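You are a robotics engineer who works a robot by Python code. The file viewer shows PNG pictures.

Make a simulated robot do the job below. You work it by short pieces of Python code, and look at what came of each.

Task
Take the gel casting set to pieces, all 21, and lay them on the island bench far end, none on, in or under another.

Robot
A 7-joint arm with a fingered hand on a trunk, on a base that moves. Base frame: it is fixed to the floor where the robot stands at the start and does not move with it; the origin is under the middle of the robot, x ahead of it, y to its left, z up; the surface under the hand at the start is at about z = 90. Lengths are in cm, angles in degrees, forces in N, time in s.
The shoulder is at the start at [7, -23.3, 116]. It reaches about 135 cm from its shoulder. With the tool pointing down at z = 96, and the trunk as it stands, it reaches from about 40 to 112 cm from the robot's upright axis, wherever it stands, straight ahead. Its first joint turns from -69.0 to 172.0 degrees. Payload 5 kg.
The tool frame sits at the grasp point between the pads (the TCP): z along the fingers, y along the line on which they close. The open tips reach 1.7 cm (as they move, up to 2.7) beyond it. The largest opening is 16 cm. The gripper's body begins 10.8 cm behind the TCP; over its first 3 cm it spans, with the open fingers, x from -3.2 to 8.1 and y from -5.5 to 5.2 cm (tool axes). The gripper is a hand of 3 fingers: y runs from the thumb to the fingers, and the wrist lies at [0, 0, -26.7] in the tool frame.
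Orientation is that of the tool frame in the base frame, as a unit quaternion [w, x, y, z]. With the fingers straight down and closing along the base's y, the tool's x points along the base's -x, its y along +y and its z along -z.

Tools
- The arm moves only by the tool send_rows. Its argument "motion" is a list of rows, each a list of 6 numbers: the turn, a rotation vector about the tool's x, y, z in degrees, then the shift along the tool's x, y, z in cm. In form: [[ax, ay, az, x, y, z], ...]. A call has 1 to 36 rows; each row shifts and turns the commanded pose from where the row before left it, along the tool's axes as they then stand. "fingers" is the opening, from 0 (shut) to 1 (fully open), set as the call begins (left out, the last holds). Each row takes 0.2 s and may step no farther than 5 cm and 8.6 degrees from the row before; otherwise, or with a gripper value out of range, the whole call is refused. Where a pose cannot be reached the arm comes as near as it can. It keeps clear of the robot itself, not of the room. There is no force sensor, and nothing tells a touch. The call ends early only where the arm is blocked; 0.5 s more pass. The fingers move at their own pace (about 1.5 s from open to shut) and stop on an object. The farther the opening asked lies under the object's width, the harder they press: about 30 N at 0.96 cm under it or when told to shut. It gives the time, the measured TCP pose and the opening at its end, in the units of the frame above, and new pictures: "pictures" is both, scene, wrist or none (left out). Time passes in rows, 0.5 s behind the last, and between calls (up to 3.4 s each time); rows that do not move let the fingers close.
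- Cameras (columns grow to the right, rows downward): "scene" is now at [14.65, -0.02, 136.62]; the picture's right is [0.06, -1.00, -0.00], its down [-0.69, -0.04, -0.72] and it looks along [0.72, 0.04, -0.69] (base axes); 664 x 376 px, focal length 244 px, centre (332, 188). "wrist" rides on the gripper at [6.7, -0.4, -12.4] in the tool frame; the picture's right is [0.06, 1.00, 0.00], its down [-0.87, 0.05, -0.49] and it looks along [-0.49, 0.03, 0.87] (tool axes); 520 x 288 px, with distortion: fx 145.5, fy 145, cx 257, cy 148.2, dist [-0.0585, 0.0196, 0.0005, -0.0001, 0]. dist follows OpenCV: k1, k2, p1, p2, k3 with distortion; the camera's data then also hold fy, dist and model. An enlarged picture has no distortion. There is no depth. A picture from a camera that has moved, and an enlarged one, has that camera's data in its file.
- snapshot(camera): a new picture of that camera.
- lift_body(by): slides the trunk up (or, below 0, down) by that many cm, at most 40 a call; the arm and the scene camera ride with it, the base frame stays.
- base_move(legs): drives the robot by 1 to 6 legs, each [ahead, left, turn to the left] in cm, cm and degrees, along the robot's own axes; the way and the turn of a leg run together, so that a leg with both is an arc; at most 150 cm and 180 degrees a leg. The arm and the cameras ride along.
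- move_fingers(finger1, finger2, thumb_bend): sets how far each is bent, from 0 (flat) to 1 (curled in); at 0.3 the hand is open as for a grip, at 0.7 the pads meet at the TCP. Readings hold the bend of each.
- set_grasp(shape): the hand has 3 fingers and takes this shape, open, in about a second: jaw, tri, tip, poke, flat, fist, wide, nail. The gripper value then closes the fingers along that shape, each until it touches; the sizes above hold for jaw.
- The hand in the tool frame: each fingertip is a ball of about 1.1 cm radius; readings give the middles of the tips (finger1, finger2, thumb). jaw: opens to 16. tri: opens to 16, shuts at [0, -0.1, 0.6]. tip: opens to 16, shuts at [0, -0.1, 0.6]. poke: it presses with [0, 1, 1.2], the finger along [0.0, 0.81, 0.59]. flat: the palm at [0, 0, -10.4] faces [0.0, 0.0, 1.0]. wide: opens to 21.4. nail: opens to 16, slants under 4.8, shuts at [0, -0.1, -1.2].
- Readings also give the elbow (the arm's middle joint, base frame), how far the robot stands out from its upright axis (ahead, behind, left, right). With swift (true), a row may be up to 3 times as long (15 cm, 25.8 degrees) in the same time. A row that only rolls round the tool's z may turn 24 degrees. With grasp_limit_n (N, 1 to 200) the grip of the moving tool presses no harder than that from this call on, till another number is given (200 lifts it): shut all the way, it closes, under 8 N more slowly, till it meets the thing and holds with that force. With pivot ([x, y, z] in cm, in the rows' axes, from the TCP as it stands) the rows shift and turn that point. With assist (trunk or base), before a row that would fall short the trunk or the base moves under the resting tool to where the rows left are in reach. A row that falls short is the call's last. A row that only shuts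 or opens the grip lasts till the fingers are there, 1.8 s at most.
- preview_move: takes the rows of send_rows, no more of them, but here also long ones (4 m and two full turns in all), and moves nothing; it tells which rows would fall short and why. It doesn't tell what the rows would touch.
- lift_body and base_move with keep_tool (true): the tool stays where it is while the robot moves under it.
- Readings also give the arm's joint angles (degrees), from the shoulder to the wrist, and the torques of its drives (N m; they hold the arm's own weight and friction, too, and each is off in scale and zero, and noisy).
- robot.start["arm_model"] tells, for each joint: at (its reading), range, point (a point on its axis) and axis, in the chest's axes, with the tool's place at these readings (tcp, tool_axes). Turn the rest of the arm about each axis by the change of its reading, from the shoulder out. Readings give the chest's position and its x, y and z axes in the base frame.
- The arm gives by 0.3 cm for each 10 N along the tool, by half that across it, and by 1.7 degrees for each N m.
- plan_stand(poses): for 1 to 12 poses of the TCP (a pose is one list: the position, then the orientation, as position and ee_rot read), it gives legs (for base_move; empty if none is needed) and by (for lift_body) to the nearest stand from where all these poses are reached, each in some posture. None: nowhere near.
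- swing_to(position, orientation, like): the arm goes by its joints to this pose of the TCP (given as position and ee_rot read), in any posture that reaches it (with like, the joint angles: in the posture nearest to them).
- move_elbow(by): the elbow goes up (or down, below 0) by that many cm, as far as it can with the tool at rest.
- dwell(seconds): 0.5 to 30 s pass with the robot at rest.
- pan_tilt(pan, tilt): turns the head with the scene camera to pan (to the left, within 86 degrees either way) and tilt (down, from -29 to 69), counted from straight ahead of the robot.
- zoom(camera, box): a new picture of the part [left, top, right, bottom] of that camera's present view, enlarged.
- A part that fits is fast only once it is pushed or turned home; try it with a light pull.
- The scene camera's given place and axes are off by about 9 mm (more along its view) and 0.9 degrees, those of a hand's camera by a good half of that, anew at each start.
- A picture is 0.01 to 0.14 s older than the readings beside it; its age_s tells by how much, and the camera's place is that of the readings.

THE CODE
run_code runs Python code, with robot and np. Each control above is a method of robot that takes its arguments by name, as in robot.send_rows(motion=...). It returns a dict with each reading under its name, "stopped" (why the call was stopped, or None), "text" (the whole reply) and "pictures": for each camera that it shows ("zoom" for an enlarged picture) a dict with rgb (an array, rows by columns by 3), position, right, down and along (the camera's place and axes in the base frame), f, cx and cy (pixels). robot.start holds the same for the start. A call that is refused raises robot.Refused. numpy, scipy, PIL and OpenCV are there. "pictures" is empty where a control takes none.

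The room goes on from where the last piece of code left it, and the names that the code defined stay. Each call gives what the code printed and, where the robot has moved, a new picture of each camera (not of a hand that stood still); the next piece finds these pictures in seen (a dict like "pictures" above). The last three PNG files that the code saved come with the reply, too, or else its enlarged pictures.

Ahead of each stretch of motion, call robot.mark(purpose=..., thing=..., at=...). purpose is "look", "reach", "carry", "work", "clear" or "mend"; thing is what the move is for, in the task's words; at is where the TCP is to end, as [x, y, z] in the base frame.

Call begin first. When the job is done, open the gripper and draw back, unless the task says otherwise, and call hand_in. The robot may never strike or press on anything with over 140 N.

Request:
begin()

```text
The code runs in /workdir/runs/start0.
t: 0.0
position: [71.52, -33.64, 122.4]
ee_rot: [-0.001, 0.0, 1.0, 0.0]
width: 15.97
shape: jaw
bend: [0.3, 0.3, 0.3]
fingertips: [[1.46, 9.02, 0.75], [-1.58, 8.96, 0.73], [0.0, -9.21, 0.52]]
joint angles: [-25.9, 146.8, 39.7, 97.6, -79.6, 47.7, 45.2]
joint torques: [25.75, 16.66, 16.97, -16.78, 0.09, 1.1, -0.86]
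elbow: [30.77, -52.23, 158.1]
trunk travel left (down, up): [-55.0, 39.0]
robot x, y, heading: [-0.23, -0.2, -0.1]
stands out: [77.9, 28.0, 28.0, 62.8]
chest position: [0.4, -0.53, 115.98]
chest axes: [[1.0, 0.0, -0.0036], [0.0, 1.0, 0.004], [0.0036, -0.004, 1.0]]
head pan, tilt: [3.3, 43.6]
at 0 s; pictures: scene, wrist
```

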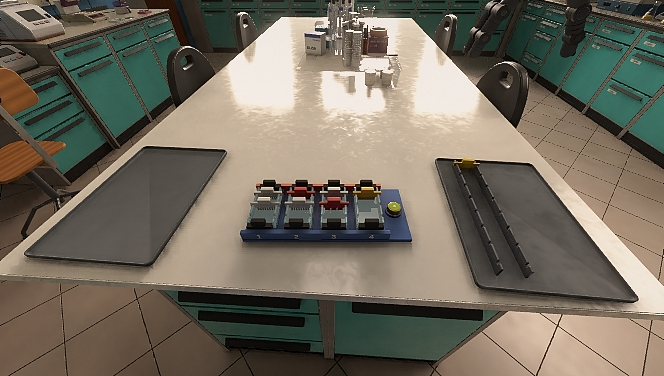

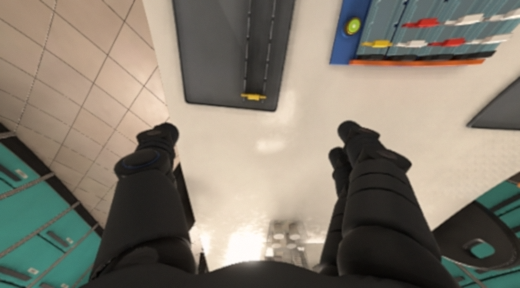

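```python
print(robot.start.keys())
print({k:v for k,v in robot.start['pictures']['scene'].items() if k!='rgb'})
print(robot.start['arm_model'])
a=robot.zoom(camera='scene',box=[230,160,430,260])
from PIL import Image
print({k:v for k,v in a['pictures']['zoom'].items() if k!='rgb'}, a['pictures']['zoom']['rgb'].shape)
b=robot.zoom(camera='scene',box=[420,140,650,310])
c=robot.zoom(camera='wrist',box=[320,0,520,110])
```

```text
dict_keys(['stopped', 'text', 't', 'position', 'ee_rot', 'width', 'shape', 'bend', 'fingertips', 'joint angles', 'joint torques', 'elbow', 'trunk travel left (down, up)', 'robot x, y, heading', 'stands out', 'chest position', 'chest axes', 'head pan, tilt', 'pictures', 'arm_model'])
{'position': array([ 1.4650e+01, -2.0000e-02,  1.3662e+02]), 'right': array([ 0.0582, -0.9983, -0.0043]), 'down': array([-0.6911, -0.0372, -0.7218]), 'along': array([ 0.7204,  0.0449, -0.6921]), 'f': 244.0, 'cx': 332.0, 'cy': 188.0, 'age_s': 0.044}
{'at': [-25.92, 146.76, 39.71, 97.64, -79.61, 47.72, 45.15], 'range': [[-66.0, 170.0], [-23.0, 147.0], [-147.0, 147.0], [2.0, 144.0], [-84.0, 84.0], [-115.0, 115.0], [-172.0, 172.0]], 'point': [[6.58, -14.06, 0.14], [6.58, -22.85, 0.17], [12.69, -32.03, 12.9], [30.14, -51.45, 42.54], [65.41, -27.68, 40.23], [70.39, -32.65, 33.96], [70.42, -32.69, 28.46]], 'axis': [[0.0, -1.0, 0.004], [-0.901, 0.0018, 0.4339], [0.3629, -0.545, 0.7558], [-0.3926, 0.6462, 0.6545], [0.472, -0.4692, 0.7464], [0.7056, 0.7086, -0.0008], [0.0064, -0.0074, -1.0]], 'slides': [False, False, False, False, False, False, False], 'tcp': [70.56, -32.84, 7.29], 'tool_axes': [[-1.0, 0.0005, -0.0064], [0.0005, 1.0, -0.0074], [0.0064, -0.0074, -1.0]]}
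{'position': array([ 1.4650e+01, -2.0000e-02,  1.3662e+02]), 'right': array([ 0.0582, -0.9983, -0.0043]), 'down': array([-0.6911, -0.0372, -0.7218]), 'along': array([ 0.7204,  0.0449, -0.6921]), 'f': 810.0, 'cx': 338.6, 'cy': 115.0, 'age_s': 0.044} (376, 664, 3)
at 0 s; pictures: 002_zoom.png, 003_zoom.png, 004_zoom.png
```

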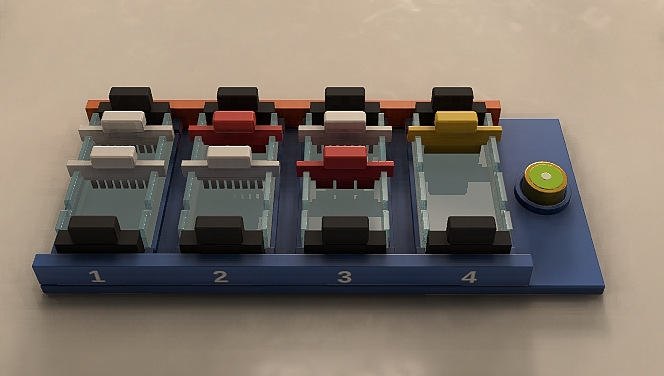

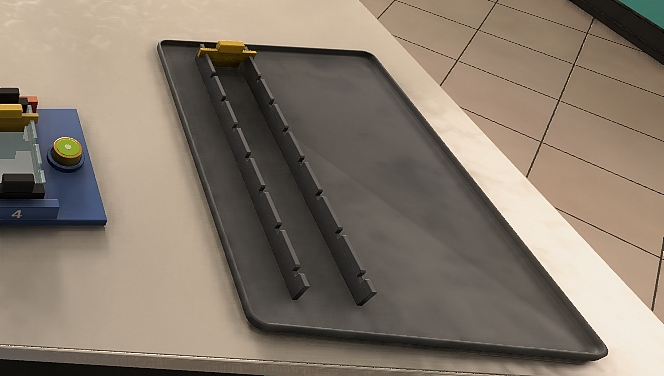

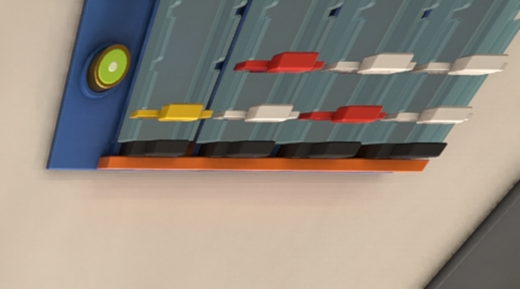

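```python
a=robot.zoom(camera='scene',box=[235,172,335,245])
b=robot.zoom(camera='scene',box=[315,172,420,245])
c=robot.zoom(camera='scene',box=[250,0,450,110])
```

```text
at 0 s; pictures: 005_zoom.png, 006_zoom.png, 007_zoom.png
```

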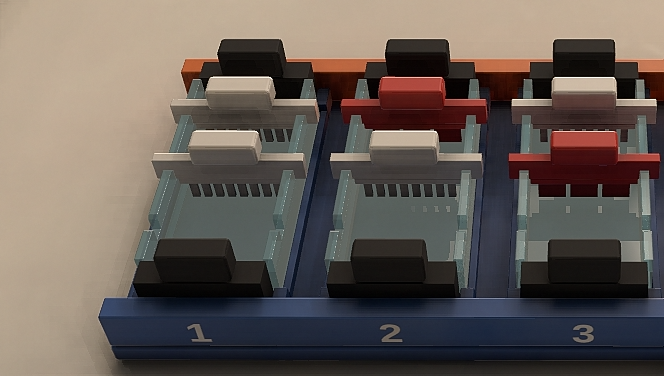

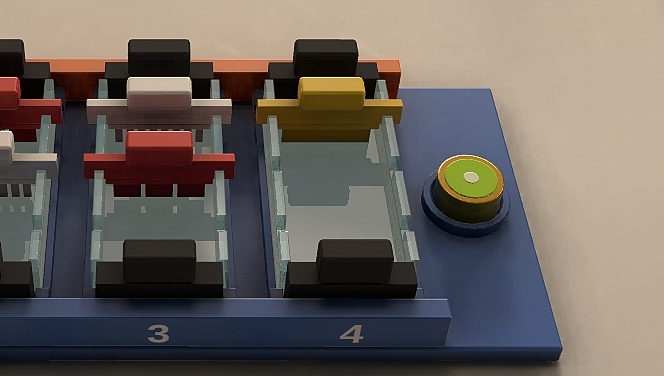

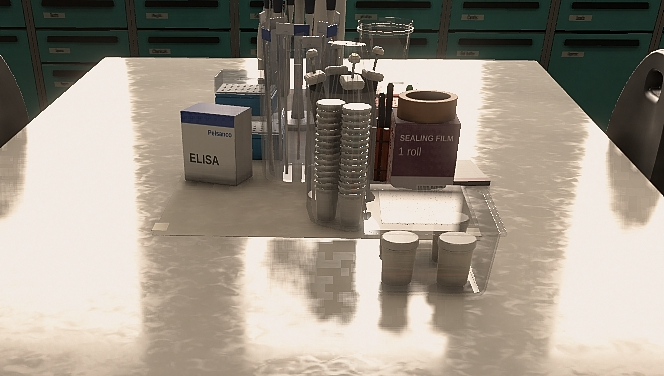

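```python
import cv2
from scipy.spatial.transform import Rotation as Rot
np.set_printoptions(precision=2,suppress=True)
def ray(p,u,v):
    if 'dist' in p and p.get('dist') is not None:
        K=np.array([[p['f'],0,p['cx']],[0,p.get('fy',p['f']),p['cy']],[0,0,1.]])
        x,y=cv2.undistortPoints(np.array([[[u,v]]],float),K,np.array(p['dist'],float))[0,0]
    else:
        x=(u-p['cx'])/p['f']; y=(v-p['cy'])/p['f']
    d=np.array(p['along'])+x*np.array(p['right'])+y*np.array(p['down'])
    return np.array(p['position'],float),d/np.linalg.norm(d)
def onz(p,u,v,z):
    o,d=ray(p,u,v); return o+d*(z-o[2])/d[2]
def proj(p,P):
    P=np.atleast_2d(P)-np.array(p['position'])
    x=P@p['right']/(P@p['along']); y=P@p['down']/(P@p['along'])
    if p.get('dist') is not None:
        k1,k2,p1,p2,k3=p['dist']; r=x*x+y*y; s=1+k1*r+k2*r*r+k3*r**3
        x,y=x*s+2*p1*x*y+p2*(r+2*x*x), y*s+p1*(r+2*y*y)+2*p2*x*y
    return np.c_[p['cx']+p['f']*x,p['cy']+p.get('fy',p['f'])*y]
def tri(*obs):
    A=np.zeros((3,3));b=np.zeros(3);R=[]
    for p,u,v in obs:
        o,d=ray(p,u,v);M=np.eye(3)-np.outer(d,d);A+=M;b+=M@o;R.append((o,M))
    X=np.linalg.solve(A,b)
    return X,[round(float(np.linalg.norm(M@(X-o))),2) for o,M in R]
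S0=robot.start['pictures']['scene'];W0=robot.start['pictures']['wrist']
print({k:v for k,v in W0.items() if k!='rgb'})
for n,(u,v) in dict(nearL=(0,277),nearR=(664,317),farL=(281,18),farR=(411,18),standFL=(242,241),standFR=(412,242),standBR=(398,191),ltFL=(24,257),ltFR=(152,266),ltBR=(227,151),ltBL=(143,147),rtFL=(476,289),rtFR=(639,301),rtBL=(435,159),rtBR=(531,164),clutter=(370,88)).items():
    print(n,onz(S0,u,v,90))
Z5=a['pictures']['zoom'];Z6=b['pictures']['zoom']
a=robot.zoom(camera='wrist',box=[325,30,415,80]);ZW1=a['pictures']['zoom']
b=robot.zoom(camera='wrist',box=[430,10,520,75]);ZW2=b['pictures']['zoom']
c=robot.zoom(camera='scene',box=[350,175,410,215]);Z7=c['pictures']['zoom']
```

```text
{'position': array([ 64.83, -34.23, 134.87]), 'right': array([-0.06,  1.  ,  0.  ]), 'down': array([0.87, 0.05, 0.49]), 'along': array([ 0.49,  0.03, -0.87]), 'f': 145.5, 'cx': 257.0, 'cy': 148.2, 'fy': 145.0, 'dist': array([-0.06,  0.02,  0.  , -0.  ,  0.  ]), 'model': 'radial', 'age_s': 0.047}
nearL [33.76 68.21 90.  ]
nearR [ 33.4  -57.59  90.  ]
farL [309.2   69.17  90.  ]
farR [313.24 -61.76  90.  ]
standFL [44.85 22.27 90.  ]
standFR [ 46.7 -15.9  90. ]
standBR [ 62.96 -15.    90.  ]
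ltFL [38.28 67.73 90.  ]
ltFR [37.79 38.99 90.  ]
ltBR [78.88 38.52 90.  ]
ltBL [79.67 67.71 90.  ]
rtFL [ 36.64 -26.28  90.  ]
rtFR [ 36.05 -55.52  90.  ]
rtBL [ 78.06 -28.55  90.  ]
rtBR [ 77.04 -57.17  90.  ]
clutter [133.59 -11.22  90.  ]
at 0 s; pictures: 008_zoom.png, 009_zoom.png, 010_zoom.png
```

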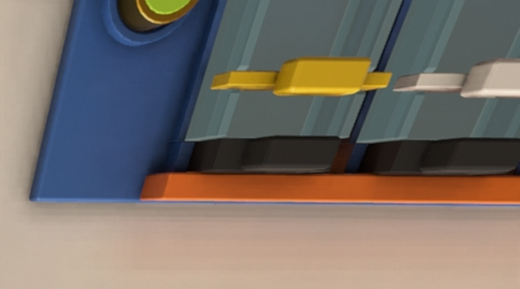

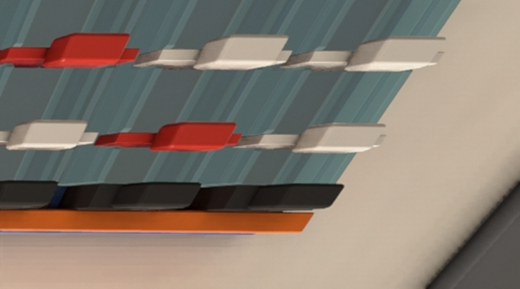

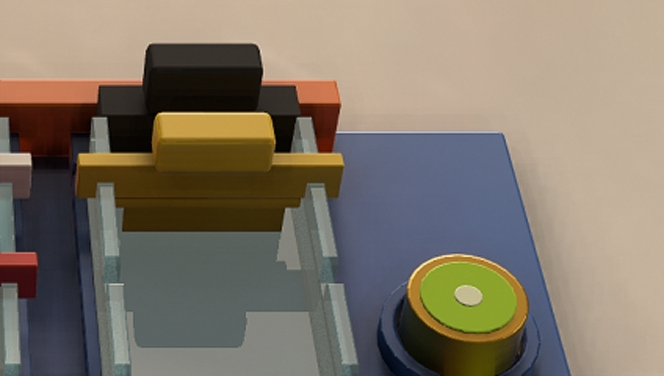

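```python
a=robot.zoom(camera='scene',box=[236,174,296,208]);Z8=a['pictures']['zoom']
b=robot.zoom(camera='scene',box=[352,200,422,246]);Z9=b['pictures']['zoom']
c=robot.zoom(camera='scene',box=[430,150,500,190]);Z10=c['pictures']['zoom']
```

```text
at 0 s; pictures: 011_zoom.png, 012_zoom.png, 013_zoom.png
```

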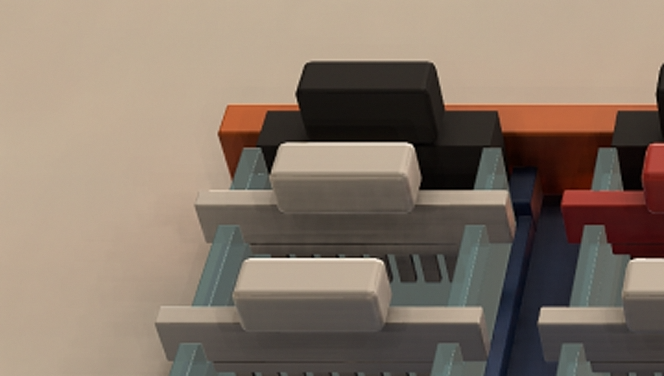

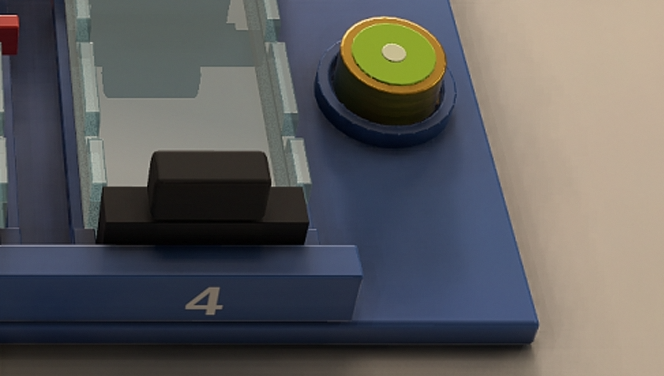

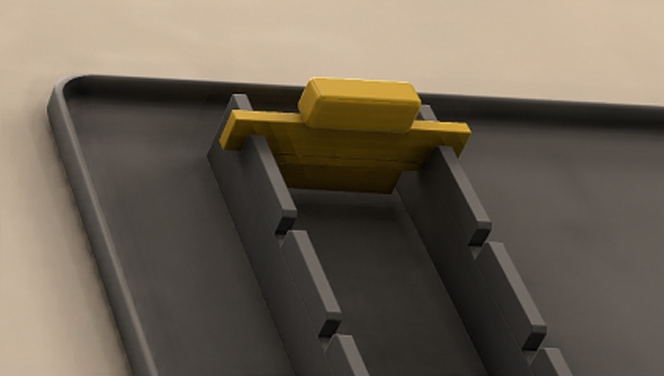

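```python
print('plate BR',tri((Z7,503,134),(ZW1,34,200)))
print('bar back',tri((Z7,335,81),(ZW1,165,198)))
print('bar front',tri((Z7,340,105),(ZW1,170,173)))
print('ytab',tri((Z7,214,118),(ZW1,327,67)))
print('ycomb R',tri((Z7,341,157),(ZW1,228,77)))
print('ycomb L',tri((Z7,80,157),(ZW1,390,77)))
print('dam4 tab',tri((Z7,204,54),(ZW1,295,151)))
print('bar L back',tri((Z8,228,105),(ZW2,304,231)))
print('bar L front',tri((Z8,220,133),(ZW2,313,213)))
print('dam1 tab',tri((Z8,368,76),(ZW2,299,196)))
print('comb1 far',tri((Z8,347,158),(ZW2,348,134)))
print('comb1 mid',tri((Z8,312,276),(ZW2,400,47)))
a=robot.zoom(camera='wrist',box=[325,0,385,45]);ZW3=a['pictures']['zoom']
b=robot.zoom(camera='wrist',box=[225,75,295,120]);ZW4=b['pictures']['zoom']
```

```text
plate BR (array([ 62.55, -14.8 ,  91.06]), [0.0, 0.0])
bar back (array([62.21, -9.74, 93.18]), [0.01, 0.01])
bar front (array([61.25, -9.83, 93.13]), [0.03, 0.03])
ytab (array([57.63, -6.14, 95.66]), [0.28, 0.28])
ycomb R (array([57.89, -9.44, 94.37]), [0.08, 0.08])
ycomb L (array([57.48, -2.63, 94.39]), [0.09, 0.09])
dam4 tab (array([60.43, -5.97, 95.41]), [0.21, 0.21])
bar L back (array([60.53, 22.63, 92.97]), [0.18, 0.18])
bar L front (array([59.61, 22.56, 92.89]), [0.21, 0.21])
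dam1 tab (array([59.21, 18.41, 95.07]), [0.39, 0.39])
comb1 far (array([56.38, 18.2 , 95.33]), [0.27, 0.27])
comb1 mid (array([52.81, 18.02, 95.22]), [0.35, 0.35])
at 0 s; pictures: 014_zoom.png, 015_zoom.png
```

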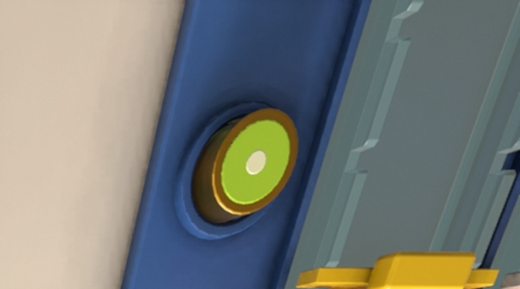

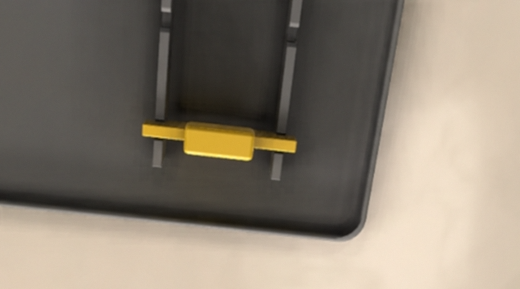

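```python
print(Z7['f'],Z8['f'],Z9['f'],Z10['f'])
def onx(p,u,v,x):
    o,d=ray(p,u,v); return o+d*(x-o[0])/d[0]
# yellow comb tab, front face
A=onz(Z7,214,124,95.6);print('tab front top',A,'back',onz(Z7,214,112,95.6))
print('tab bottom',onx(Z7,214,171,A[0]))
print('tab L,R',onx(Z7,153,140,A[0]),onx(Z7,275,140,A[0]))
print('level',tri((Z7,468,295),(ZW3,256,162)))
print('rack comb',tri((Z10,362,88),(ZW4,219,142)))
print('rack comb L',tri((Z10,240,117),(ZW4,296,147)))
print('rack comb R',tri((Z10,467,127),(ZW4,143,130)))
a=robot.zoom(camera='wrist',box=[90,100,220,200])
b=robot.zoom(camera='wrist',box=[310,100,440,200])
c=robot.zoom(camera='scene',box=[450,0,610,80])
```

```text
2293.5 2698.2 1994.3 2293.5
tab front top [57.74 -5.95 95.6 ] back [58.19 -5.97 95.6 ]
tab bottom [57.74 -6.11 93.89]
tab L,R [57.74 -4.43 94.94] [57.74 -7.57 95.11]
level (array([ 54.49, -12.42,  93.07]), [0.05, 0.05])
rack comb (array([ 71.69, -34.7 ,  94.94]), [0.05, 0.05])
rack comb L (array([ 71.82, -31.47,  93.71]), [0.19, 0.19])
rack comb R (array([ 71.55, -38.08,  93.77]), [0.14, 0.14])
at 0 s; pictures: 016_zoom.png, 017_zoom.png, 018_zoom.png
```

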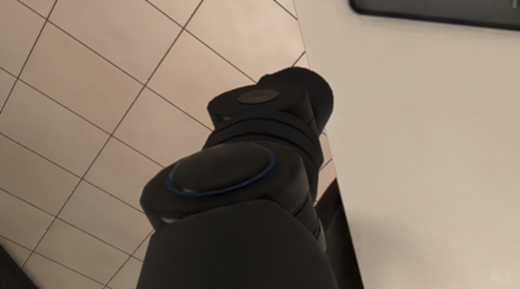

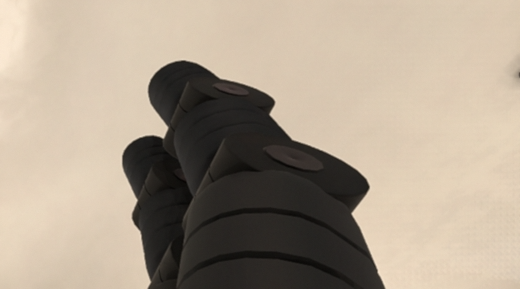

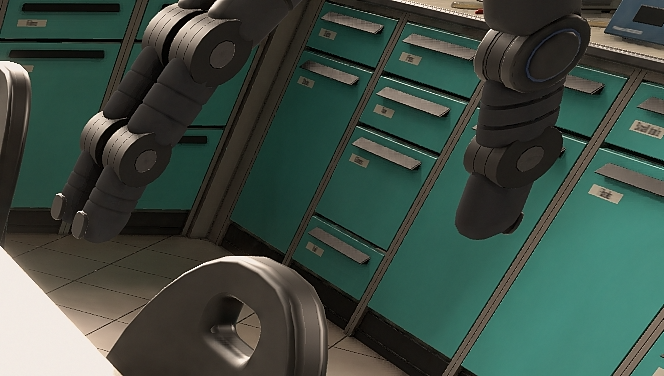

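```python
robot.mark(purpose='reach',thing='yellow comb of the gel casting set',at=[57.6,-6.1,96.5])
r=robot.set_grasp(shape='tip')
print(r['text'])
```

```text
t: 0.9
position: [71.54, -33.67, 122.44]
ee_rot: [-0.001, 0.0, 1.0, 0.001]
width: 15.97
shape: tip
bend: [0.3, 0.3, 0.3]
fingertips: [[1.46, 9.02, 0.75], [-1.58, 8.96, 0.73], [0.0, -9.21, 0.52]]
joint angles: [-25.9, 146.8, 39.6, 97.5, -79.7, 47.8, 45.0]
joint torques: [25.71, 17.13, 17.59, -16.92, 0.09, 1.09, -0.89]
elbow: [30.77, -52.23, 158.1]
trunk travel left (down, up): [-55.0, 39.0]
robot x, y, heading: [-0.23, -0.2, -0.1]
stands out: [78.0, 28.0, 28.0, 62.8]
chest position: [0.4, -0.53, 115.98]
chest axes: [[1.0, 0.0, -0.0036], [0.0, 1.0, 0.0041], [0.0036, -0.0041, 1.0]]
head pan, tilt: [3.3, 43.6]
at 1 s; pictures: scene, wrist
```

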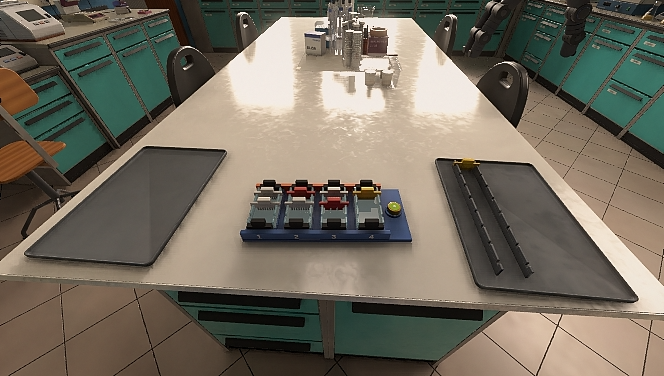

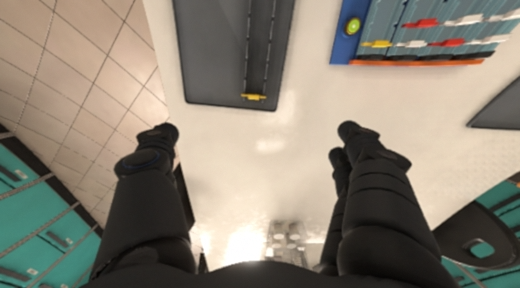

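```python
from scipy.spatial.transform import Slerp
def q2R(q): return Rot.from_quat([q[1],q[2],q[3],q[0]])
def R2q(R): x,y,z,w=R.as_quat(); return [float(w),float(x),float(y),float(z)]
RD=q2R([0,0,1,0])
def ori(yaw=0,pitch=0,roll=0):
    # yaw about world z; pitch about tool y; roll about tool x
    return Rot.from_euler('z',yaw,degrees=True)*RD*Rot.from_euler('y',pitch,degrees=True)*Rot.from_euler('x',roll,degrees=True)
last=r
cmd=[np.array(r['position'],float),q2R(r['ee_rot'])]
def plan(keys,start=None,blend=3.0,acc=1.6,wmax=8.0,v_end=0.5):
    """keys: (pos,R,vmax cm/row). One flowing path, corners rounded, eased ends."""
    p0,R0=start if start is not None else cmd
    P=[np.array(p0,float)]+[np.array(k[0],float) for k in keys]; Rs=[R0]+[k[1] for k in keys]; V=[k[2] for k in keys]
    L=[max(np.linalg.norm(P[i+1]-P[i]),np.degrees((Rs[i].inv()*Rs[i+1]).magnitude())*0.25,1e-3) for i in range(len(V))]
    S=np.r_[0,np.cumsum(L)]; n=max(int(S[-1]/0.02),10); s=np.linspace(0,S[-1],n+1)
    lin=lambda t:np.c_[[np.interp(t,S,[p[j] for p in P]) for j in range(3)]].T
    pts=lin(s)
    for i in range(1,len(P)-1):
        b=keys[i-1][3] if len(keys[i-1])>3 else blend
        b=min(b,L[i-1]*0.5,L[i]*0.5)
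        if b<1e-3: continue
        m=(s>S[i]-b)&(s<S[i]+b); t=((s[m]-S[i]+b)/(2*b))[:,None]
        A=lin(np.array([S[i]-b]))[0];B=lin(np.array([S[i]+b]))[0]
        pts[m]=(1-t)**2*A+2*t*(1-t)*P[i]+t*t*B
    sl=Slerp(S,Rot.concatenate(Rs)); seg=np.clip(np.searchsorted(S,s,side='right')-1,0,len(V)-1)
    ang=np.array([np.degrees((Rs[i].inv()*Rs[i+1]).magnitude())/L[i] for i in range(len(V))])
    v=np.minimum(np.array(V,float)[seg],wmax/np.maximum(ang[seg],1e-6)); ds=s[1]-s[0]
    v[0]=min(v[0],0.6);v[-1]=min(v[-1],v_end)
    for i in range(1,n+1): v[i]=min(v[i],np.sqrt(v[i-1]**2+2*acc*ds))
    for i in range(n-1,-1,-1): v[i]=min(v[i],np.sqrt(v[i+1]**2+2*acc*ds))
    T=np.r_[0,np.cumsum(ds*2/(v[1:]+v[:-1]))]; N=int(np.ceil(T[-1]))
    ss=np.interp(np.linspace(0,T[-1],N+1)[1:],T,s)
    return [(np.array([np.interp(x,s,pts[:,j]) for j in range(3)]),sl(min(x,S[-1]))) for x in ss]
def torows(poses,start=None):
    p,R=start if start is not None else cmd; rows=[]
    for q,Q in poses:
        rows.append([float(x) for x in np.r_[np.degrees((R.inv()*Q).as_rotvec()),R.inv().apply(q-p)]]); p,R=q,Q
    return rows
def tips(r):
    return np.array(r['position'])+q2R(r['ee_rot']).apply(np.array(r['fingertips']))
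def brief(r):
    e=np.array(r['position'])-cmd[0]; a=np.degrees((q2R(r['ee_rot'])*cmd[1].inv()).as_rotvec())
    print('t',r['t'],'pos',r['position'],'err',e,'aerr',a,'w',r['width'],'bend',r['bend'],'stop',r['stopped']); print('   tips',r['fingertips'],'J',r['joint angles'])
def run(poses,**kw):
    global last,cmd
    for i in range(0,len(poses),36):
        ch=poses[i:i+36]
        last=robot.send_rows(motion=torows(ch),**kw)
        cmd=[ch[-1][0].copy(),ch[-1][1]]
        if last['stopped']:
            print(last['text']); cmd=[np.array(last['position'],float),q2R(last['ee_rot'])]; raise RuntimeError('stopped')
    brief(last); return last
def go(keys,pk={},**kw): return run(plan(keys,**pk),**kw)
def prev(keys,start=None):
    ps=plan(keys); print(len(ps),'rows'); x=robot.preview_move(motion=torows(ps)[:36]); print(x['text']); return x
x=prev([([57.6,-6.1,104],ori(2.8),4.5)])
print(x.keys())
```

```text
11 rows
would fall short: row 10 (row 10: joint 2, 5 at its end (1 is at the shoulder); short by 1.8 cm and 1.0 degrees; another posture of the arm reaches the last pose; with assist the robot looks for a place from which the rows are in reach)
fingertips at the last pose, as now bent (base frame): [[55.5, 2.8, 103.3], [58.5, 2.9, 103.3], [57.9, -15.3, 103.5]]
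dict_keys(['stopped', 'text', 'would fall short', 'fingertips at the last pose, as now bent (base frame)', 'pictures'])
at 1 s; pictures: scene, wrist
```

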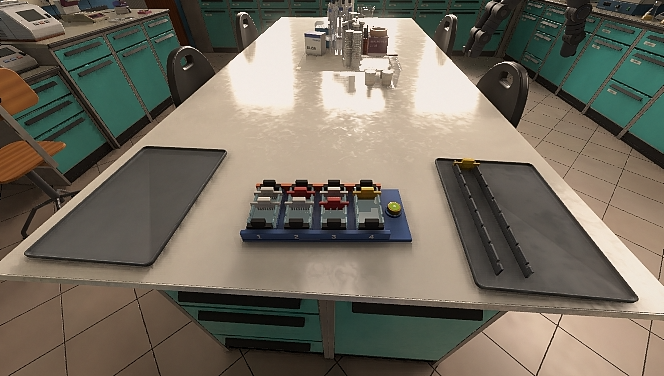

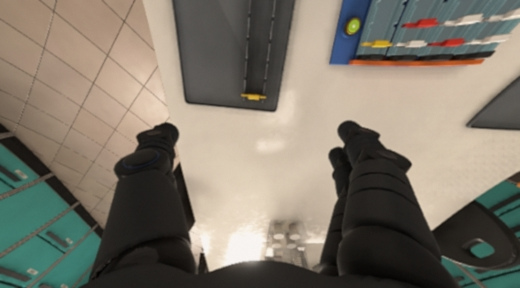

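```python
from scipy.optimize import least_squares
AM=robot.start['arm_model']; Q0=np.array(AM['at']); LIM=np.array(AM['range']); PT=np.array(AM['point']); AX=np.array(AM['axis']); AX/=np.linalg.norm(AX,axis=1)[:,None]
TCP0=np.array(AM['tcp']); RT0=Rot.from_matrix(np.array(AM['tool_axes']).T).as_matrix()
CH=np.array(robot.start['chest position']); RC=Rot.from_matrix(np.array(robot.start['chest axes']).T).as_matrix()
def rod(a,t):
    K=np.array([[0,-a[2],a[1]],[a[2],0,-a[0]],[-a[1],a[0],0]]); return np.eye(3)+np.sin(t)*K+(1-np.cos(t))*K@K
def fk(q,ch=CH,full=False):
    R=np.eye(3);t=np.zeros(3);pts=[];axs=[]
    for i in range(7):
        pts.append(R@PT[i]+t);axs.append(R@AX[i])
        Ri=rod(AX[i],np.radians(q[i]-Q0[i])); t=R@(PT[i]-Ri@PT[i])+t; R=R@Ri
    p=ch+RC@(R@TCP0+t); Rw=RC@R@RT0
    if full: return p,Rw,ch+np.array(pts)@RC.T,np.array(axs)@RC.T
    return p,Rw
MID=LIM.mean(1);HALF=(LIM[:,1]-LIM[:,0])/2
def ik(p,R,q,ch=CH,it=60,center=0.3):
    q=np.array(q,float);Rm=R.as_matrix()
    for k in range(it):
        pp,Rw,pts,axs=fk(q,ch,True)
        e=np.r_[p-pp,30*Rot.from_matrix(Rm@Rw.T).as_rotvec()]
        J=np.r_[np.cross(axs,pp-pts).T,30*axs.T]
        Ji=J.T@np.linalg.inv(J@J.T+1.0*np.eye(6))
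        g=-((q-MID)/HALF)**5*center*(k<it-8)
        dq=Ji@e+(np.eye(7)-np.linalg.pinv(J)@J)@g
        dq*=min(1,0.25/max(abs(dq).max(),1e-9))
        q=np.clip(q+np.degrees(dq),LIM[:,0],LIM[:,1])
    return q,np.linalg.norm(e),np.min(np.minimum(q-LIM[:,0],LIM[:,1]-q))
print(fk(Q0)[0])
tests={'c4':([57.6,-6,96],ori(3)),'c1':([56,18,96],ori(3)),'d1':([47,18,96],ori(3)),'d4':([48,-6,96],ori(3)),'d1up':([47,18,104],ori(3)),'d1y90':([47,18,96],ori(93)),'d1y-90':([47,18,96],ori(-87)),'d4y90':([48,-6,96],ori(93)),'far':([90,25,92],ori(0)),'far2':([90,-15,92],ori(0)),'tilt+':([75,10,92],ori(0,45)),'tilt-':([75,10,92],ori(0,-45))}
print('pitch+45 tool z',ori(0,45).apply([0,0,1]))
for dz in (0,15,25,35):
    print('dz',dz)
    for n,(p,R) in tests.items():
        q,e,m=ik(np.array(p),R,Q0,CH+[0,0,dz]); print('  ',n,q.round(0),round(e,2),round(m))
```

```text
[ 70.99 -33.4  122.88]
pitch+45 tool z [-0.71  0.   -0.71]
dz 0
   c4 [-53. 147.  66. 127. -66.  23.  95.] 4.38 0
   c1 [-60. 147.  77. 119. -66.  22. 111.] 25.97 0
   d1 [-57. 147.  79. 128. -62.  21. 122.] 25.39 0
   d4 [-50. 147.  69. 139. -63.  22. 107.] 3.68 0
   d1up [-48. 147.  80. 126. -60.  30. 120.] 23.79 0
   d1y90 [-56. 147.  79. 128. -62.  21.  32.] 25.39 0
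   d1y-90 [-60. 147.  84. 130. -71.  17. 172.] 25.14 0
   d4y90 [-50. 147.  69. 139. -63.  22.  17.] 3.69 0
   far [-66. 147.  67.  81. -68.  25.  84.] 48.66 0
   far2 [-65. 147.  58.  82. -72.  26.  57.] 13.46 0
   tilt+ [-63. 147.  39.  82. -48.  78.  81.] 37.22 0
   tilt- [-66. 147.  71. 125. -84. -33. 122.] 29.87 0
dz 15
   c4 [-66. 147.  63. 127. -65.   7.  94.] 6.17 0
   c1 [-66. 147.  71. 121. -64.   7. 112.] 30.48 0
   d1 [-66. 147.  74. 130. -64.   4. 123.] 30.61 0
   d4 [-66. 147.  65. 139. -65.   3. 107.] 6.29 0
   d1up [-64. 147.  78. 129. -65.  13. 123.] 27.07 0
   d1y90 [-66. 147.  73. 130. -64.   4.  33.] 30.59 0
   d1y-90 [-66. 147.  76. 132. -71.   2. 172.] 30.04 0
   d4y90 [-66. 147.  65. 139. -65.   3.  17.] 6.29 0
   far [-66. 147.  61.  84. -59.  18.  87.] 51.98 0
   far2 [-66. 147.  51.  84. -59.  21.  62.] 17.02 0
   tilt+ [-66. 147.  41.  80. -49.  69.  79.] 39.91 0
   tilt- [-66. 147.  60. 126. -84. -46. 133.] 40.55 0
dz 25
   c4 [-66. 147.  54. 125. -57.  -2.  93.] 12.45 0
   c1 [-66. 147.  64. 121. -59.  -1. 111.] 35.64 0
   d1 [-66. 147.  66. 130. -60.  -6. 123.] 36.18 0
   d4 [-66. 147.  55. 136. -58.  -8. 104.] 12.92 0
   d1up [-66. 147.  72. 130. -64.   2. 123.] 31.6 0
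   d1y90 [-66. 147.  66. 130. -60.  -6.  33.] 36.16 0
   d1y-90 [-66. 147.  70. 131. -70.  -6. 172.] 36.14 0
   d4y90 [-66. 147.  55. 136. -58.  -8.  14.] 12.92 0
   far [-66. 147.  57.  85. -53.  13.  89.] 56.23 0
   far2 [-66. 147.  45.  83. -50.  18.  65.] 23.28 0
   tilt+ [-66. 147.  40.  79. -45.  64.  80.] 44.42 0
   tilt- [-66. 147.  52. 126. -84. -56. 148.] 50.66 0
dz 35
   c4 [-66. 147.  46. 122. -48.  -9.  91.] 20.63 0
   c1 [-66. 147.  58. 120. -54.  -9. 110.] 42.34 0
   d1 [-66. 147.  59. 129. -56. -15. 121.] 43.24 0
   d4 [-66. 147.  46. 133. -50. -17. 101.] 21.35 0
   d1up [-66. 147.  64. 130. -59.  -8. 123.] 37.49 0
   d1y90 [-66. 147.  59. 129. -55. -15.  31.] 43.22 0
   d1y-90 [-66. 147.  64. 130. -68. -13. 172.] 43.72 0
   d4y90 [-66. 147.  46. 133. -50. -17.  11.] 21.35 0
   far [-66. 147.  53.  85. -47.   9.  90.] 61.86 0
   far2 [-66. 147.  39.  83. -42.  15.  67.] 31.43 0
   tilt+ [-66. 147.  38.  78. -40.  60.  81.] 50.56 0
   tilt- [-66. 147.  41. 125. -84. -68. 172.] 63.72 0
at 1 s; pictures: none, as the robot has not moved
```

```python
rng=np.random.default_rng(0)
def allik(p,R,ch,n=14):
    out=[]
    for k in range(n):
        q,e,m=ik(np.array(p,float),R,MID+HALF*rng.uniform(-.8,.8,7),ch,it=50)
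        if e<0.1 and not any(np.abs(q-o[0]).max()<15 for o in out): out.append((q,m))
    return sorted(out,key=lambda o:-o[1])
for dz in (0,20,35):
    print('dz',dz)
    for n in ('c4','d1','far','far2'):
        p,R=tests[n]
        for q,m in allik(p,R,CH+[0,0,dz])[:3]:
            print('  ',n,q.round(0),round(m),'elbow',fk(q,CH+[0,0,dz],True)[2][3].round(0))
```

```text
dz 0
   c4 [ 125.   28. -112.  127.  -68.   22.   94.] 16 elbow [ 50. -47. 145.]
   d1 [ 123.    3. -100.  122.  -65.   24.  118.] 19 elbow [ 54. -22. 146.]
   far [ 111.  -17. -125.   49.  -72.   42.   66.] 6 elbow [ 57.  -4. 133.]
   far2 [ 115.   21. -122.   80.  -72.   27.   56.] 12 elbow [ 56. -41. 137.]
dz 20
   c4 [ 105.   27. -115.  125.  -68.    1.   93.] 16 elbow [ 57. -45. 148.]
   d1 [ 106.   -2. -110.  120.  -65.    4.  117.] 19 elbow [ 61. -18. 150.]
   far [  92.  -16. -114.   42.  -75.   19.   59.] 7 elbow [ 60.  -5. 137.]
   far [  49.  -22.  -28.   58.   23. -111.  -77.] 1 elbow [ 48.  -1. 105.]
   far2 [  97.   23. -115.   77.  -70.   12.   54.] 14 elbow [ 60. -42. 141.]
dz 35
   c4 [  89.   26. -115.  118.  -68.  -12.   86.] 16 elbow [ 59. -45. 148.]
   d1 [  89.   -2. -114.  113.  -68.  -10.  110.] 16 elbow [ 63. -18. 149.]
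   far [ 66. -19. -41.  18. -75. -60.  18.] 4 elbow [ 56.  -2. 132.]
   far [ 51. -21. -14.  37. -54. -92. -11.] 2 elbow [ 50.  -2. 121.]
   far [  80.  -21. -118.   25.  -71.   17.   51.] 2 elbow [ 57.   0. 140.]
   far2 [  83.   22. -108.   68.  -69.    1.   47.] 15 elbow [ 60. -41. 143.]
   far2 [  32.   -5.    0.   76.  -14. -109.  -74.] 6 elbow [ 40. -18. 106.]
at 1 s; pictures: none, as the robot has not moved
```

```python
QA=np.array([120,20,-112,110,-68,22,94.])
for dz in (0,15):
  for pitch in (0,35):
    print('dz',dz,'pitch',pitch)
    ys=(32,20,8,-4,-16,-28,-40)
    print('      ',ys)
    for x in (41,47,58,70,80,90,98):
        row=[]
        for y in ys:
            q,e,m=ik(np.array([x,y,93.]),ori(-14,pitch),QA,CH+[0,0,dz],it=35)
            row.append('%3d'%m if e<0.1 else '  -')
        print('  ',x,' '.join(row))
```

```text
dz 0 pitch 0
       (32, 20, 8, -4, -16, -28, -40)
   41   9  18   7   -   -   -   -
   47  11  20  13   4   0   -   -
   58  12  19  18  16  12   7   0
   70  10  17  17  15  12   8   4
   80   6  15  15  14  12   9   6
   90   -  12  13  12  11   9   6
   98   -   0  10  10   9   7   5
dz 0 pitch 35
       (32, 20, 8, -4, -16, -28, -40)
   41  20  25  19  13  10   5   -
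   47  20  24  22  19  13   5   -
   58  16  21  20  17  12   5   0
   70   7  20  17  14  10   4   -
   80   1   5   5   2   -   -   -
   90   -   -   -   -   -   -   -
   98   -   -   -   -   -   -   -
dz 15 pitch 0
       (32, 20, 8, -4, -16, -28, -40)
   41   6  16   8   -   -   -   -
   47   8  18  14   6   1   1   1
   58  11  18  18  16  13   9   5
   70  10  16  17  16  13  11   8
   80   6  15  15  15  13  11   9
   90   -  12  13  13  13  11  10
   98   -   2  10  11  11  10   9
dz 15 pitch 35
       (32, 20, 8, -4, -16, -28, -40)
   41  19  23  22  16  14   8   0
   47  18  22  21  19  14   8   1
   58  15  21  19  17  13   8   2
   70   6  18  17  14  11   7   2
   80   -   6  10  10   7   1   -
   90   -   -   -   -   -   -   -
   98   -   -   -   -   -   -   -
at 1 s; pictures: none, as the robot has not moved
```

```python
p=np.array([57,-6,110.]);R=ori(20.5)
q,e,m=ik(p,R,QA);print(q,e,m)
robot.mark(purpose='reach',thing='yellow comb in tray 4',at=[57.6,-6.1,96.5])
last=robot.swing_to(position=p.tolist(),orientation=R2q(R),like=q.tolist())
cmd=[p,R];print(last['text'])
```

```text
[ 138.24   28.3  -110.2   122.77  -70.15   37.4    73.  ] 4.871495514281042e-14 13.848210544308714
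t: 15.1
position: [56.96, -5.97, 110.1]
ee_rot: [0.0, -0.178, 0.984, 0.0]
width: 15.98
shape: tip
bend: [0.3, 0.3, 0.3]
fingertips: [[1.51, 8.99, 0.59], [-1.52, 8.96, 0.64], [0.0, -9.21, 0.52]]
joint angles: [140.2, 27.6, -112.0, 123.2, -67.8, 38.1, 73.9]
joint torques: [26.2, -2.78, 17.76, -15.06, 0.06, 1.11, -0.89]
elbow: [41.24, -46.31, 154.98]
trunk travel left (down, up): [-55.0, 39.0]
robot x, y, heading: [-0.23, -0.2, -0.1]
stands out: [62.6, 28.0, 28.0, 55.6]
chest position: [0.33, -0.28, 115.98]
chest axes: [[1.0, 0.0, -0.0036], [0.0, 1.0, 0.0029], [0.0036, -0.0029, 1.0]]
head pan, tilt: [3.3, 43.6]
at 15 s; pictures: scene, wrist
```

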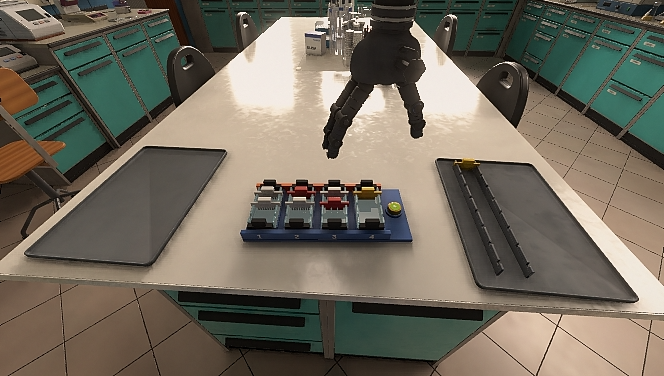

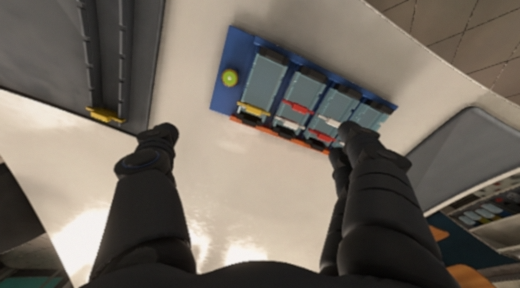

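```python
H1=dict(last); S1=seen['scene'];W1=seen['wrist']
def zm(cam,box): return robot.zoom(camera=cam,box=list(box))['pictures']['zoom']
ZA=zm('wrist',[200,60,320,145]);ZB=zm('wrist',[205,15,325,95]);ZC=zm('scene',[300,90,450,175])
print(ZA['position'],ZA['f'])
```

```text
[ 50.93  -8.74 122.42] 478.1
at 15 s; pictures: 025_zoom.png, 026_zoom.png, 027_zoom.png
```

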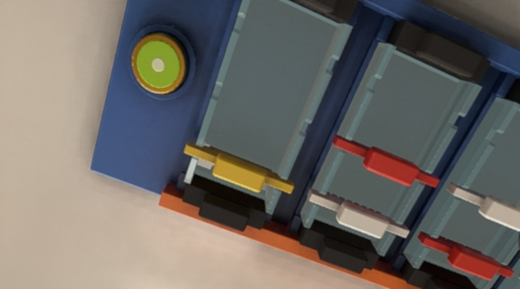

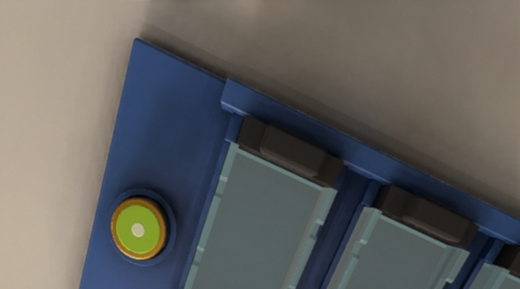

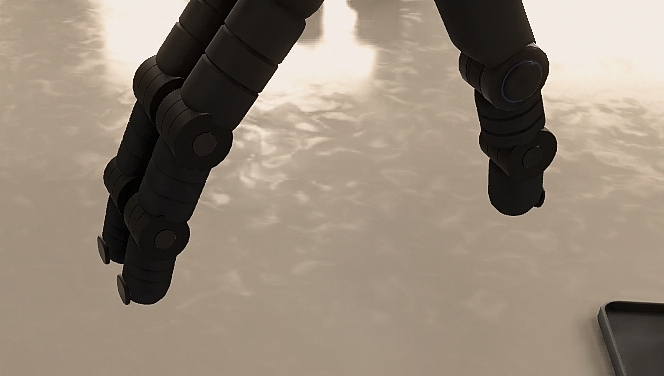

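```python
print(tri((Z7,468,295),(ZW3,256,162),(ZA,157.5,65.5)), tri((ZW3,256,162),(ZA,157.5,65.5)))
print(tri((Z7,214,118),(ZW1,327,67),(ZA,240,175)),tri((ZW1,327,67),(ZA,240,175)))
print(tri((Z7,503,134),(ZW1,34,200),(ZA,91,168)),tri((ZW1,34,200),(ZA,91,168)))
print(tips(H1), proj(ZC,tips(H1)))
go([([56.9,-6.3,102],ori(20.5),3)],fingers=0.27)
last=robot.dwell(seconds=0.5);brief(last)
H2=dict(last)
ZD=zm('wrist',[190,70,330,180]);ZE=zm('scene',[325,140,415,215])
print(tips(H2),proj(ZD,tips(H2)),proj(ZE,tips(H2)))
```

```text
(array([ 54.52, -12.5 ,  93.11]), [0.09, 0.09, 0.13]) (array([ 54.57, -12.57,  93.4 ]), [0.04, 0.04])
(array([57.62, -6.19, 95.67]), [0.32, 0.24, 0.09]) (array([57.55, -6.31, 95.56]), [0.08, 0.08])
(array([ 62.46, -14.83,  91.07]), [0.07, 0.09, 0.15]) (array([ 62.45, -14.84,  90.99]), [0.12, 0.12])
[[ 52.4    1.92 109.51]
 [ 55.24   2.95 109.46]
 [ 60.19 -14.6  109.58]] [[153.6  278.56]
 [133.67 241.23]
 [512.01 191.28]]
t 16.3 pos [56.83, -6.26, 101.89] err [-0.07  0.04 -0.11] aerr [-0.02  0.11  0.01] w 9.64 bend [0.49, 0.49, 0.43] stop None
   tips [[1.5, 5.15, 0.62], [-1.46, 5.16, 0.58], [-0.01, -6.41, 0.47]] J [134.6, 27.5, -114.2, 127.0, -64.7, 29.8, 77.1]
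t 16.9 pos [56.86, -6.25, 101.92] err [-0.04  0.05 -0.08] aerr [0.   0.   0.01] w 5.28 bend [0.58, 0.58, 0.55] stop None
   tips [[1.47, 3.43, 0.61], [-1.53, 3.33, 0.55], [0.02, -4.29, 0.51]] J [134.6, 27.5, -114.2, 127.0, -64.7, 29.8, 77.1]
[[ 54.28  -3.55 101.31]
 [ 57.13  -2.6  101.37]
 [ 58.34 -10.28 101.41]] [[346.67 160.83]
 [330.99 227.77]
 [144.63 184.32]] [[282.42 199.83]
 [259.53 155.74]
 [429.37 143.74]]
at 17 s; pictures: scene, wrist, 030_zoom.png, 031_zoom.png
```

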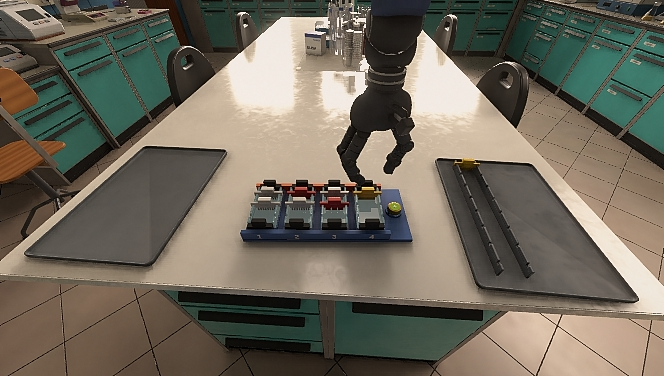

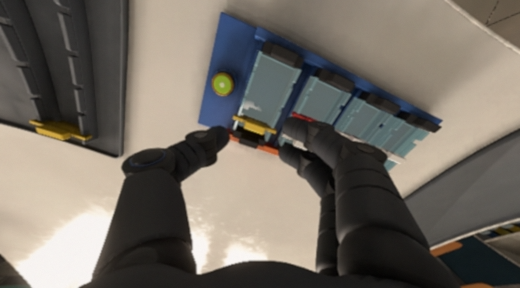

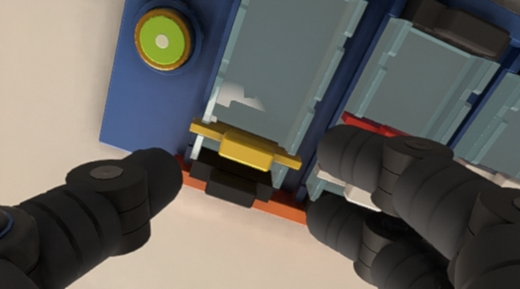

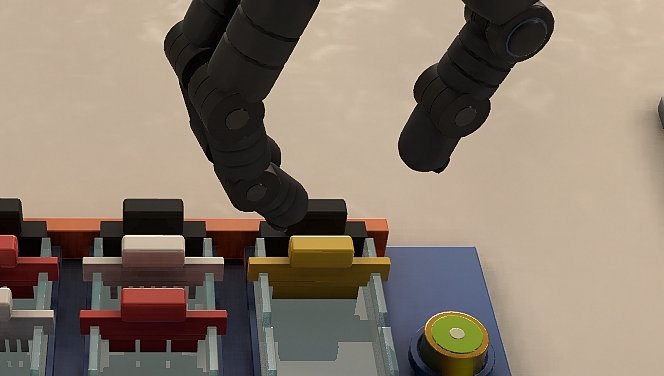

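```python
s=robot.snapshot(camera='wrist');print(s['text'])
ZF=zm('wrist',[205,100,310,175]);ZG=zm('wrist',[200,60,290,135]);ZH=zm('scene',[340,152,410,215])
```

```text
taken
at 17 s; pictures: 034_zoom.png, 035_zoom.png, 036_zoom.png
```

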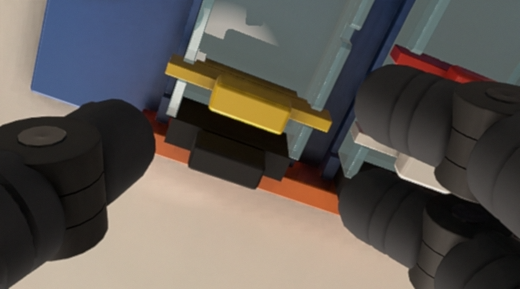

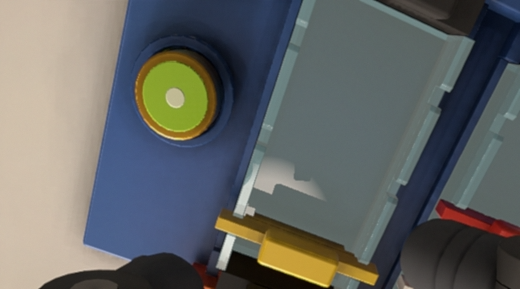

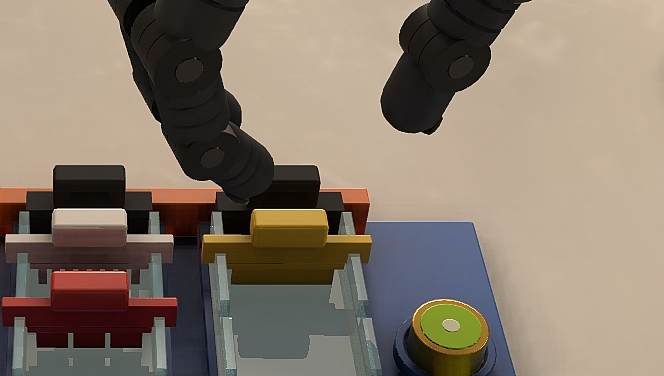

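```python
x=robot.preview_move(motion=[[0,0,0,0,0,0]]);print(x['text'])
TP=np.array(x['fingertips at the last pose, as now bent (base frame)'])
print(proj(ZF,TP),proj(ZH,TP),ZF['f'],ZH['f'])
CAL={'w':np.zeros(6),'s':np.zeros(6)}
def corr(p,c):
    M=np.c_[p['right'],p['down'],p['along']]; M=Rot.from_matrix(M).as_matrix(); M2=M@Rot.from_rotvec(np.radians(c[3:])).as_matrix()
    o=dict(p);o['position']=np.array(p['position'])+M@c[:3];o['right'],o['down'],o['along']=M2.T;return o
def cw(p): return corr(p,CAL['w'])
def cs(p): return corr(p,CAL['s'])
OBS={'lev':[('s',Z7,468,295),('w',ZW3,256,162),('w',ZA,157.5,65.5),('w',ZB,138,230),('w',ZD,162,41.5),('w',ZG,175,97.5),('s',ZH,451,325)],
'BR':[('s',Z7,503,134),('w',ZW1,33,201),('w',ZA,91,168),('w',ZD,100,146),('w',ZF,31,90),('w',ZG,83,243),('s',ZH,473,222)],
'FR':[('s',Z9,538,321),('w',ZB,136,38)],
'barB':[('s',Z7,335,81),('w',ZW1,165,198),('w',ZA,159,206),('s',ZH,367,189)],
'ytab':[('s',Z7,214,120),('w',ZW1,327,67),('w',ZA,239.5,175),('w',ZD,246,154),('w',ZF,249,112),('w',ZG,296,263),('s',ZH,290,217)],
'rack':[('s',Z10,362,88),('w',ZW4,219,142)],
'barL':[('s',Z8,228,105),('w',ZW2,304,231)],
'c1m':[('s',Z8,312,268),('w',ZW2,402,47)]}
KN=[('w',ZF,TP[0],397,106),('w',ZF,TP[1],379,203),('w',ZF,TP[2],114,140),('s',ZH,TP[2],411,105),('s',ZH,TP[0],244,168),('s',ZC,tips(H1)[0],149,282),('s',ZC,tips(H1)[2],512,192)]
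names=list(OBS)
def res(x):
    C={'w':x[:6],'s':x[6:12]};out=[x[:3]/0.35,x[3:6]/0.35,x[6:9]/0.6,x[9:12]/0.6]
    for i,n in enumerate(names):
        X=x[12+3*i:15+3*i]
        for c,p,u,v in OBS[n]:
            d=np.linalg.norm(X-p['position']); out.append((proj(corr(p,C[c]),X)[0]-[u,v])*d/p['f']/0.07)
    for c,p,X,u,v in KN:
        d=np.linalg.norm(X-p['position']); out.append((proj(corr(p,C[c]),X)[0]-[u,v])*d/p['f']/0.08)
    return np.concatenate(out)
x0=np.r_[np.zeros(12),np.concatenate([tri(*[o[1:] for o in OBS[n]])[0] for n in names])]
sol=least_squares(res,x0,loss='soft_l1');CAL={'w':sol.x[:6],'s':sol.x[6:12]};print(CAL)
for i,n in enumerate(names):print(n,sol.x[12+3*i:15+3*i])
print(res(sol.x)[12:].reshape(-1,2).T)
```

```text
every row is in reach
fingertips at the last pose, as now bent (base frame): [[54.3, -3.7, 101.4], [57.1, -2.7, 101.4], [58.2, -9.9, 101.5]]
[[394.11 118.65]
 [372.84 216.91]
 [113.12 156.08]] [[247.43 164.33]
 [218.77 113.81]
 [408.93  99.81]] 551.5 1456.2
{'w': array([-0.06,  0.29, -0.05, -0.38, -0.05, -0.06]), 's': array([ 0.25, -0.  ,  1.08,  0.25,  0.01, -0.15])}
lev [ 55.   -12.51  93.11]
BR [ 63.07 -14.83  91.01]
FR [ 47.21 -15.66  91.18]
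barB [62.65 -9.81 93.2 ]
ytab [58.15 -6.19 95.56]
rack [ 72.31 -34.71  94.78]
barL [60.96 22.25 93.11]
c1m [53.19 17.69 95.19]
[[ 0.06 -1.81  0.78  0.32  0.18  0.15 -0.16 -0.32 -0.02 -0.54 -0.97 -0.11
   0.21 -0.63 -0.56 -0.36 -0.05 -1.2   0.26 -0.71  1.75  1.48 -0.45  0.14
   0.22  0.85  1.39  0.28  0.31 -0.25 -0.13  1.06  0.37 -0.18 -1.49  0.75
  -1.1  -0.11 -0.5   1.7 ]
 [-0.93 -0.44  0.02  0.48 -0.69 -0.23 -0.9   0.07 -0.7   2.98 -4.56  0.25
   0.81  0.59  0.02 -0.14 -0.44 -1.38  0.4  -0.4   1.95  5.58  0.67  0.2
  -1.53 -0.26  0.06  0.17  0.23 -0.39 -0.18  7.01  0.49 -0.72 -0.04  0.42
  -0.12  0.94 -1.26 -0.02]]
at 17 s; pictures: scene, wrist
```

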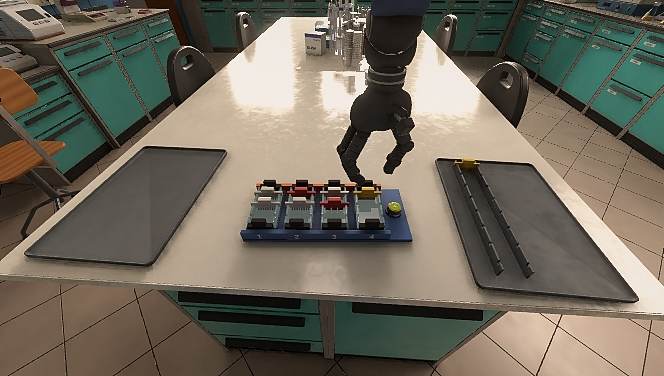

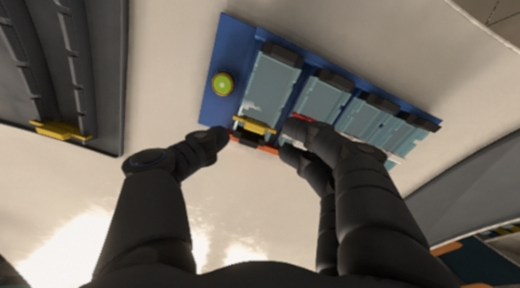

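```python
print('bar R end top',tri((cs(ZH),371,239),(cw(ZF),168,70),(cw(ZG),218,223)))
print('bar L end top',tri((cs(ZH),203,239),(cw(ZF),329,125),(cw(ZG),375,277)))
z7=cs(Z7)
for n,(u,v) in dict(back=(214,112),front=(214,131),L=(154,122),R=(274,122)).items(): print(n,onz(z7,u,v,95.5))
xf=onz(z7,214,131,95.5)[0];print('tab bottom',onx(z7,214,171,xf))
print('bar top back/front',onz(z7,110,154,94.2),onz(z7,110,167,94.2))
print('dam tab',tri((cs(Z7),204,55),(cw(ZF),227,168),(cw(ZA),224,215)))
print('dam shoulder R back',tri((cs(Z7),295,87),(cw(ZF),166,145)))
for u,v in [(208,112),(283,135),(213,92),(290,114)]: print(onz(cw(ZF),u,v,95.5))
import matplotlib
im=Image.fromarray(Z7['rgb']).crop((60,20,380,260)).resize((1280,960),Image.LANCZOS);im.save('a.png')
im=Image.fromarray(ZF['rgb']).crop((140,30,380,210)).resize((1200,900),Image.LANCZOS);im.save('b.png')
```

```text
bar R end top (array([58.42, -9.48, 94.27]), [0.04, 0.04, 0.02])
bar L end top (array([57.97, -2.78, 94.22]), [0.1, 0.03, 0.08])
back [58.71 -6.1  95.5 ]
front [58.   -6.07 95.5 ]
L [58.24 -4.56 95.5 ]
R [58.42 -7.61 95.5 ]
tab bottom [58.   -6.21 94.08]
bar top back/front [58.35 -3.52 94.2 ] [57.86 -3.52 94.2 ]
dam tab (array([60.68, -6.  , 95.66]), [0.09, 0.04, 0.09])
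dam shoulder R back (array([61.67, -8.52, 93.81]), [0.07, 0.07])
[58.91 -7.54 95.5 ]
[58.61 -4.59 95.5 ]
[58.11 -7.66 95.5 ]
[57.73 -4.72 95.5 ]
Traceback (most recent call last):
  File "code17", line 10, in <module>
    import matplotlib
ModuleNotFoundError: No module named 'matplotlib'
at 17 s; pictures: none, as the robot has not moved
```

```python
def crop(p,box,name='a.png',k=4,gain=1.0,pts=None):
    a=np.clip((p['rgb']/255.)**(1/gain)*255,0,255).astype(np.uint8)[box[1]:box[3],box[0]:box[2]]
    a=cv2.resize(a,None,fx=k,fy=k,interpolation=cv2.INTER_CUBIC)
    if pts is not None:
        for u,v in pts: cv2.circle(a,(int((u-box[0]+.5)*k),int((v-box[1]+.5)*k)),3,(255,0,255),-1)
    Image.fromarray(a).save(name)
crop(Z7,(60,20,380,260),'a.png',3,1.6);crop(ZF,(140,30,380,210),'b.png',4,1.6)
```

```text
at 17 s; pictures: a.png, b.png
```

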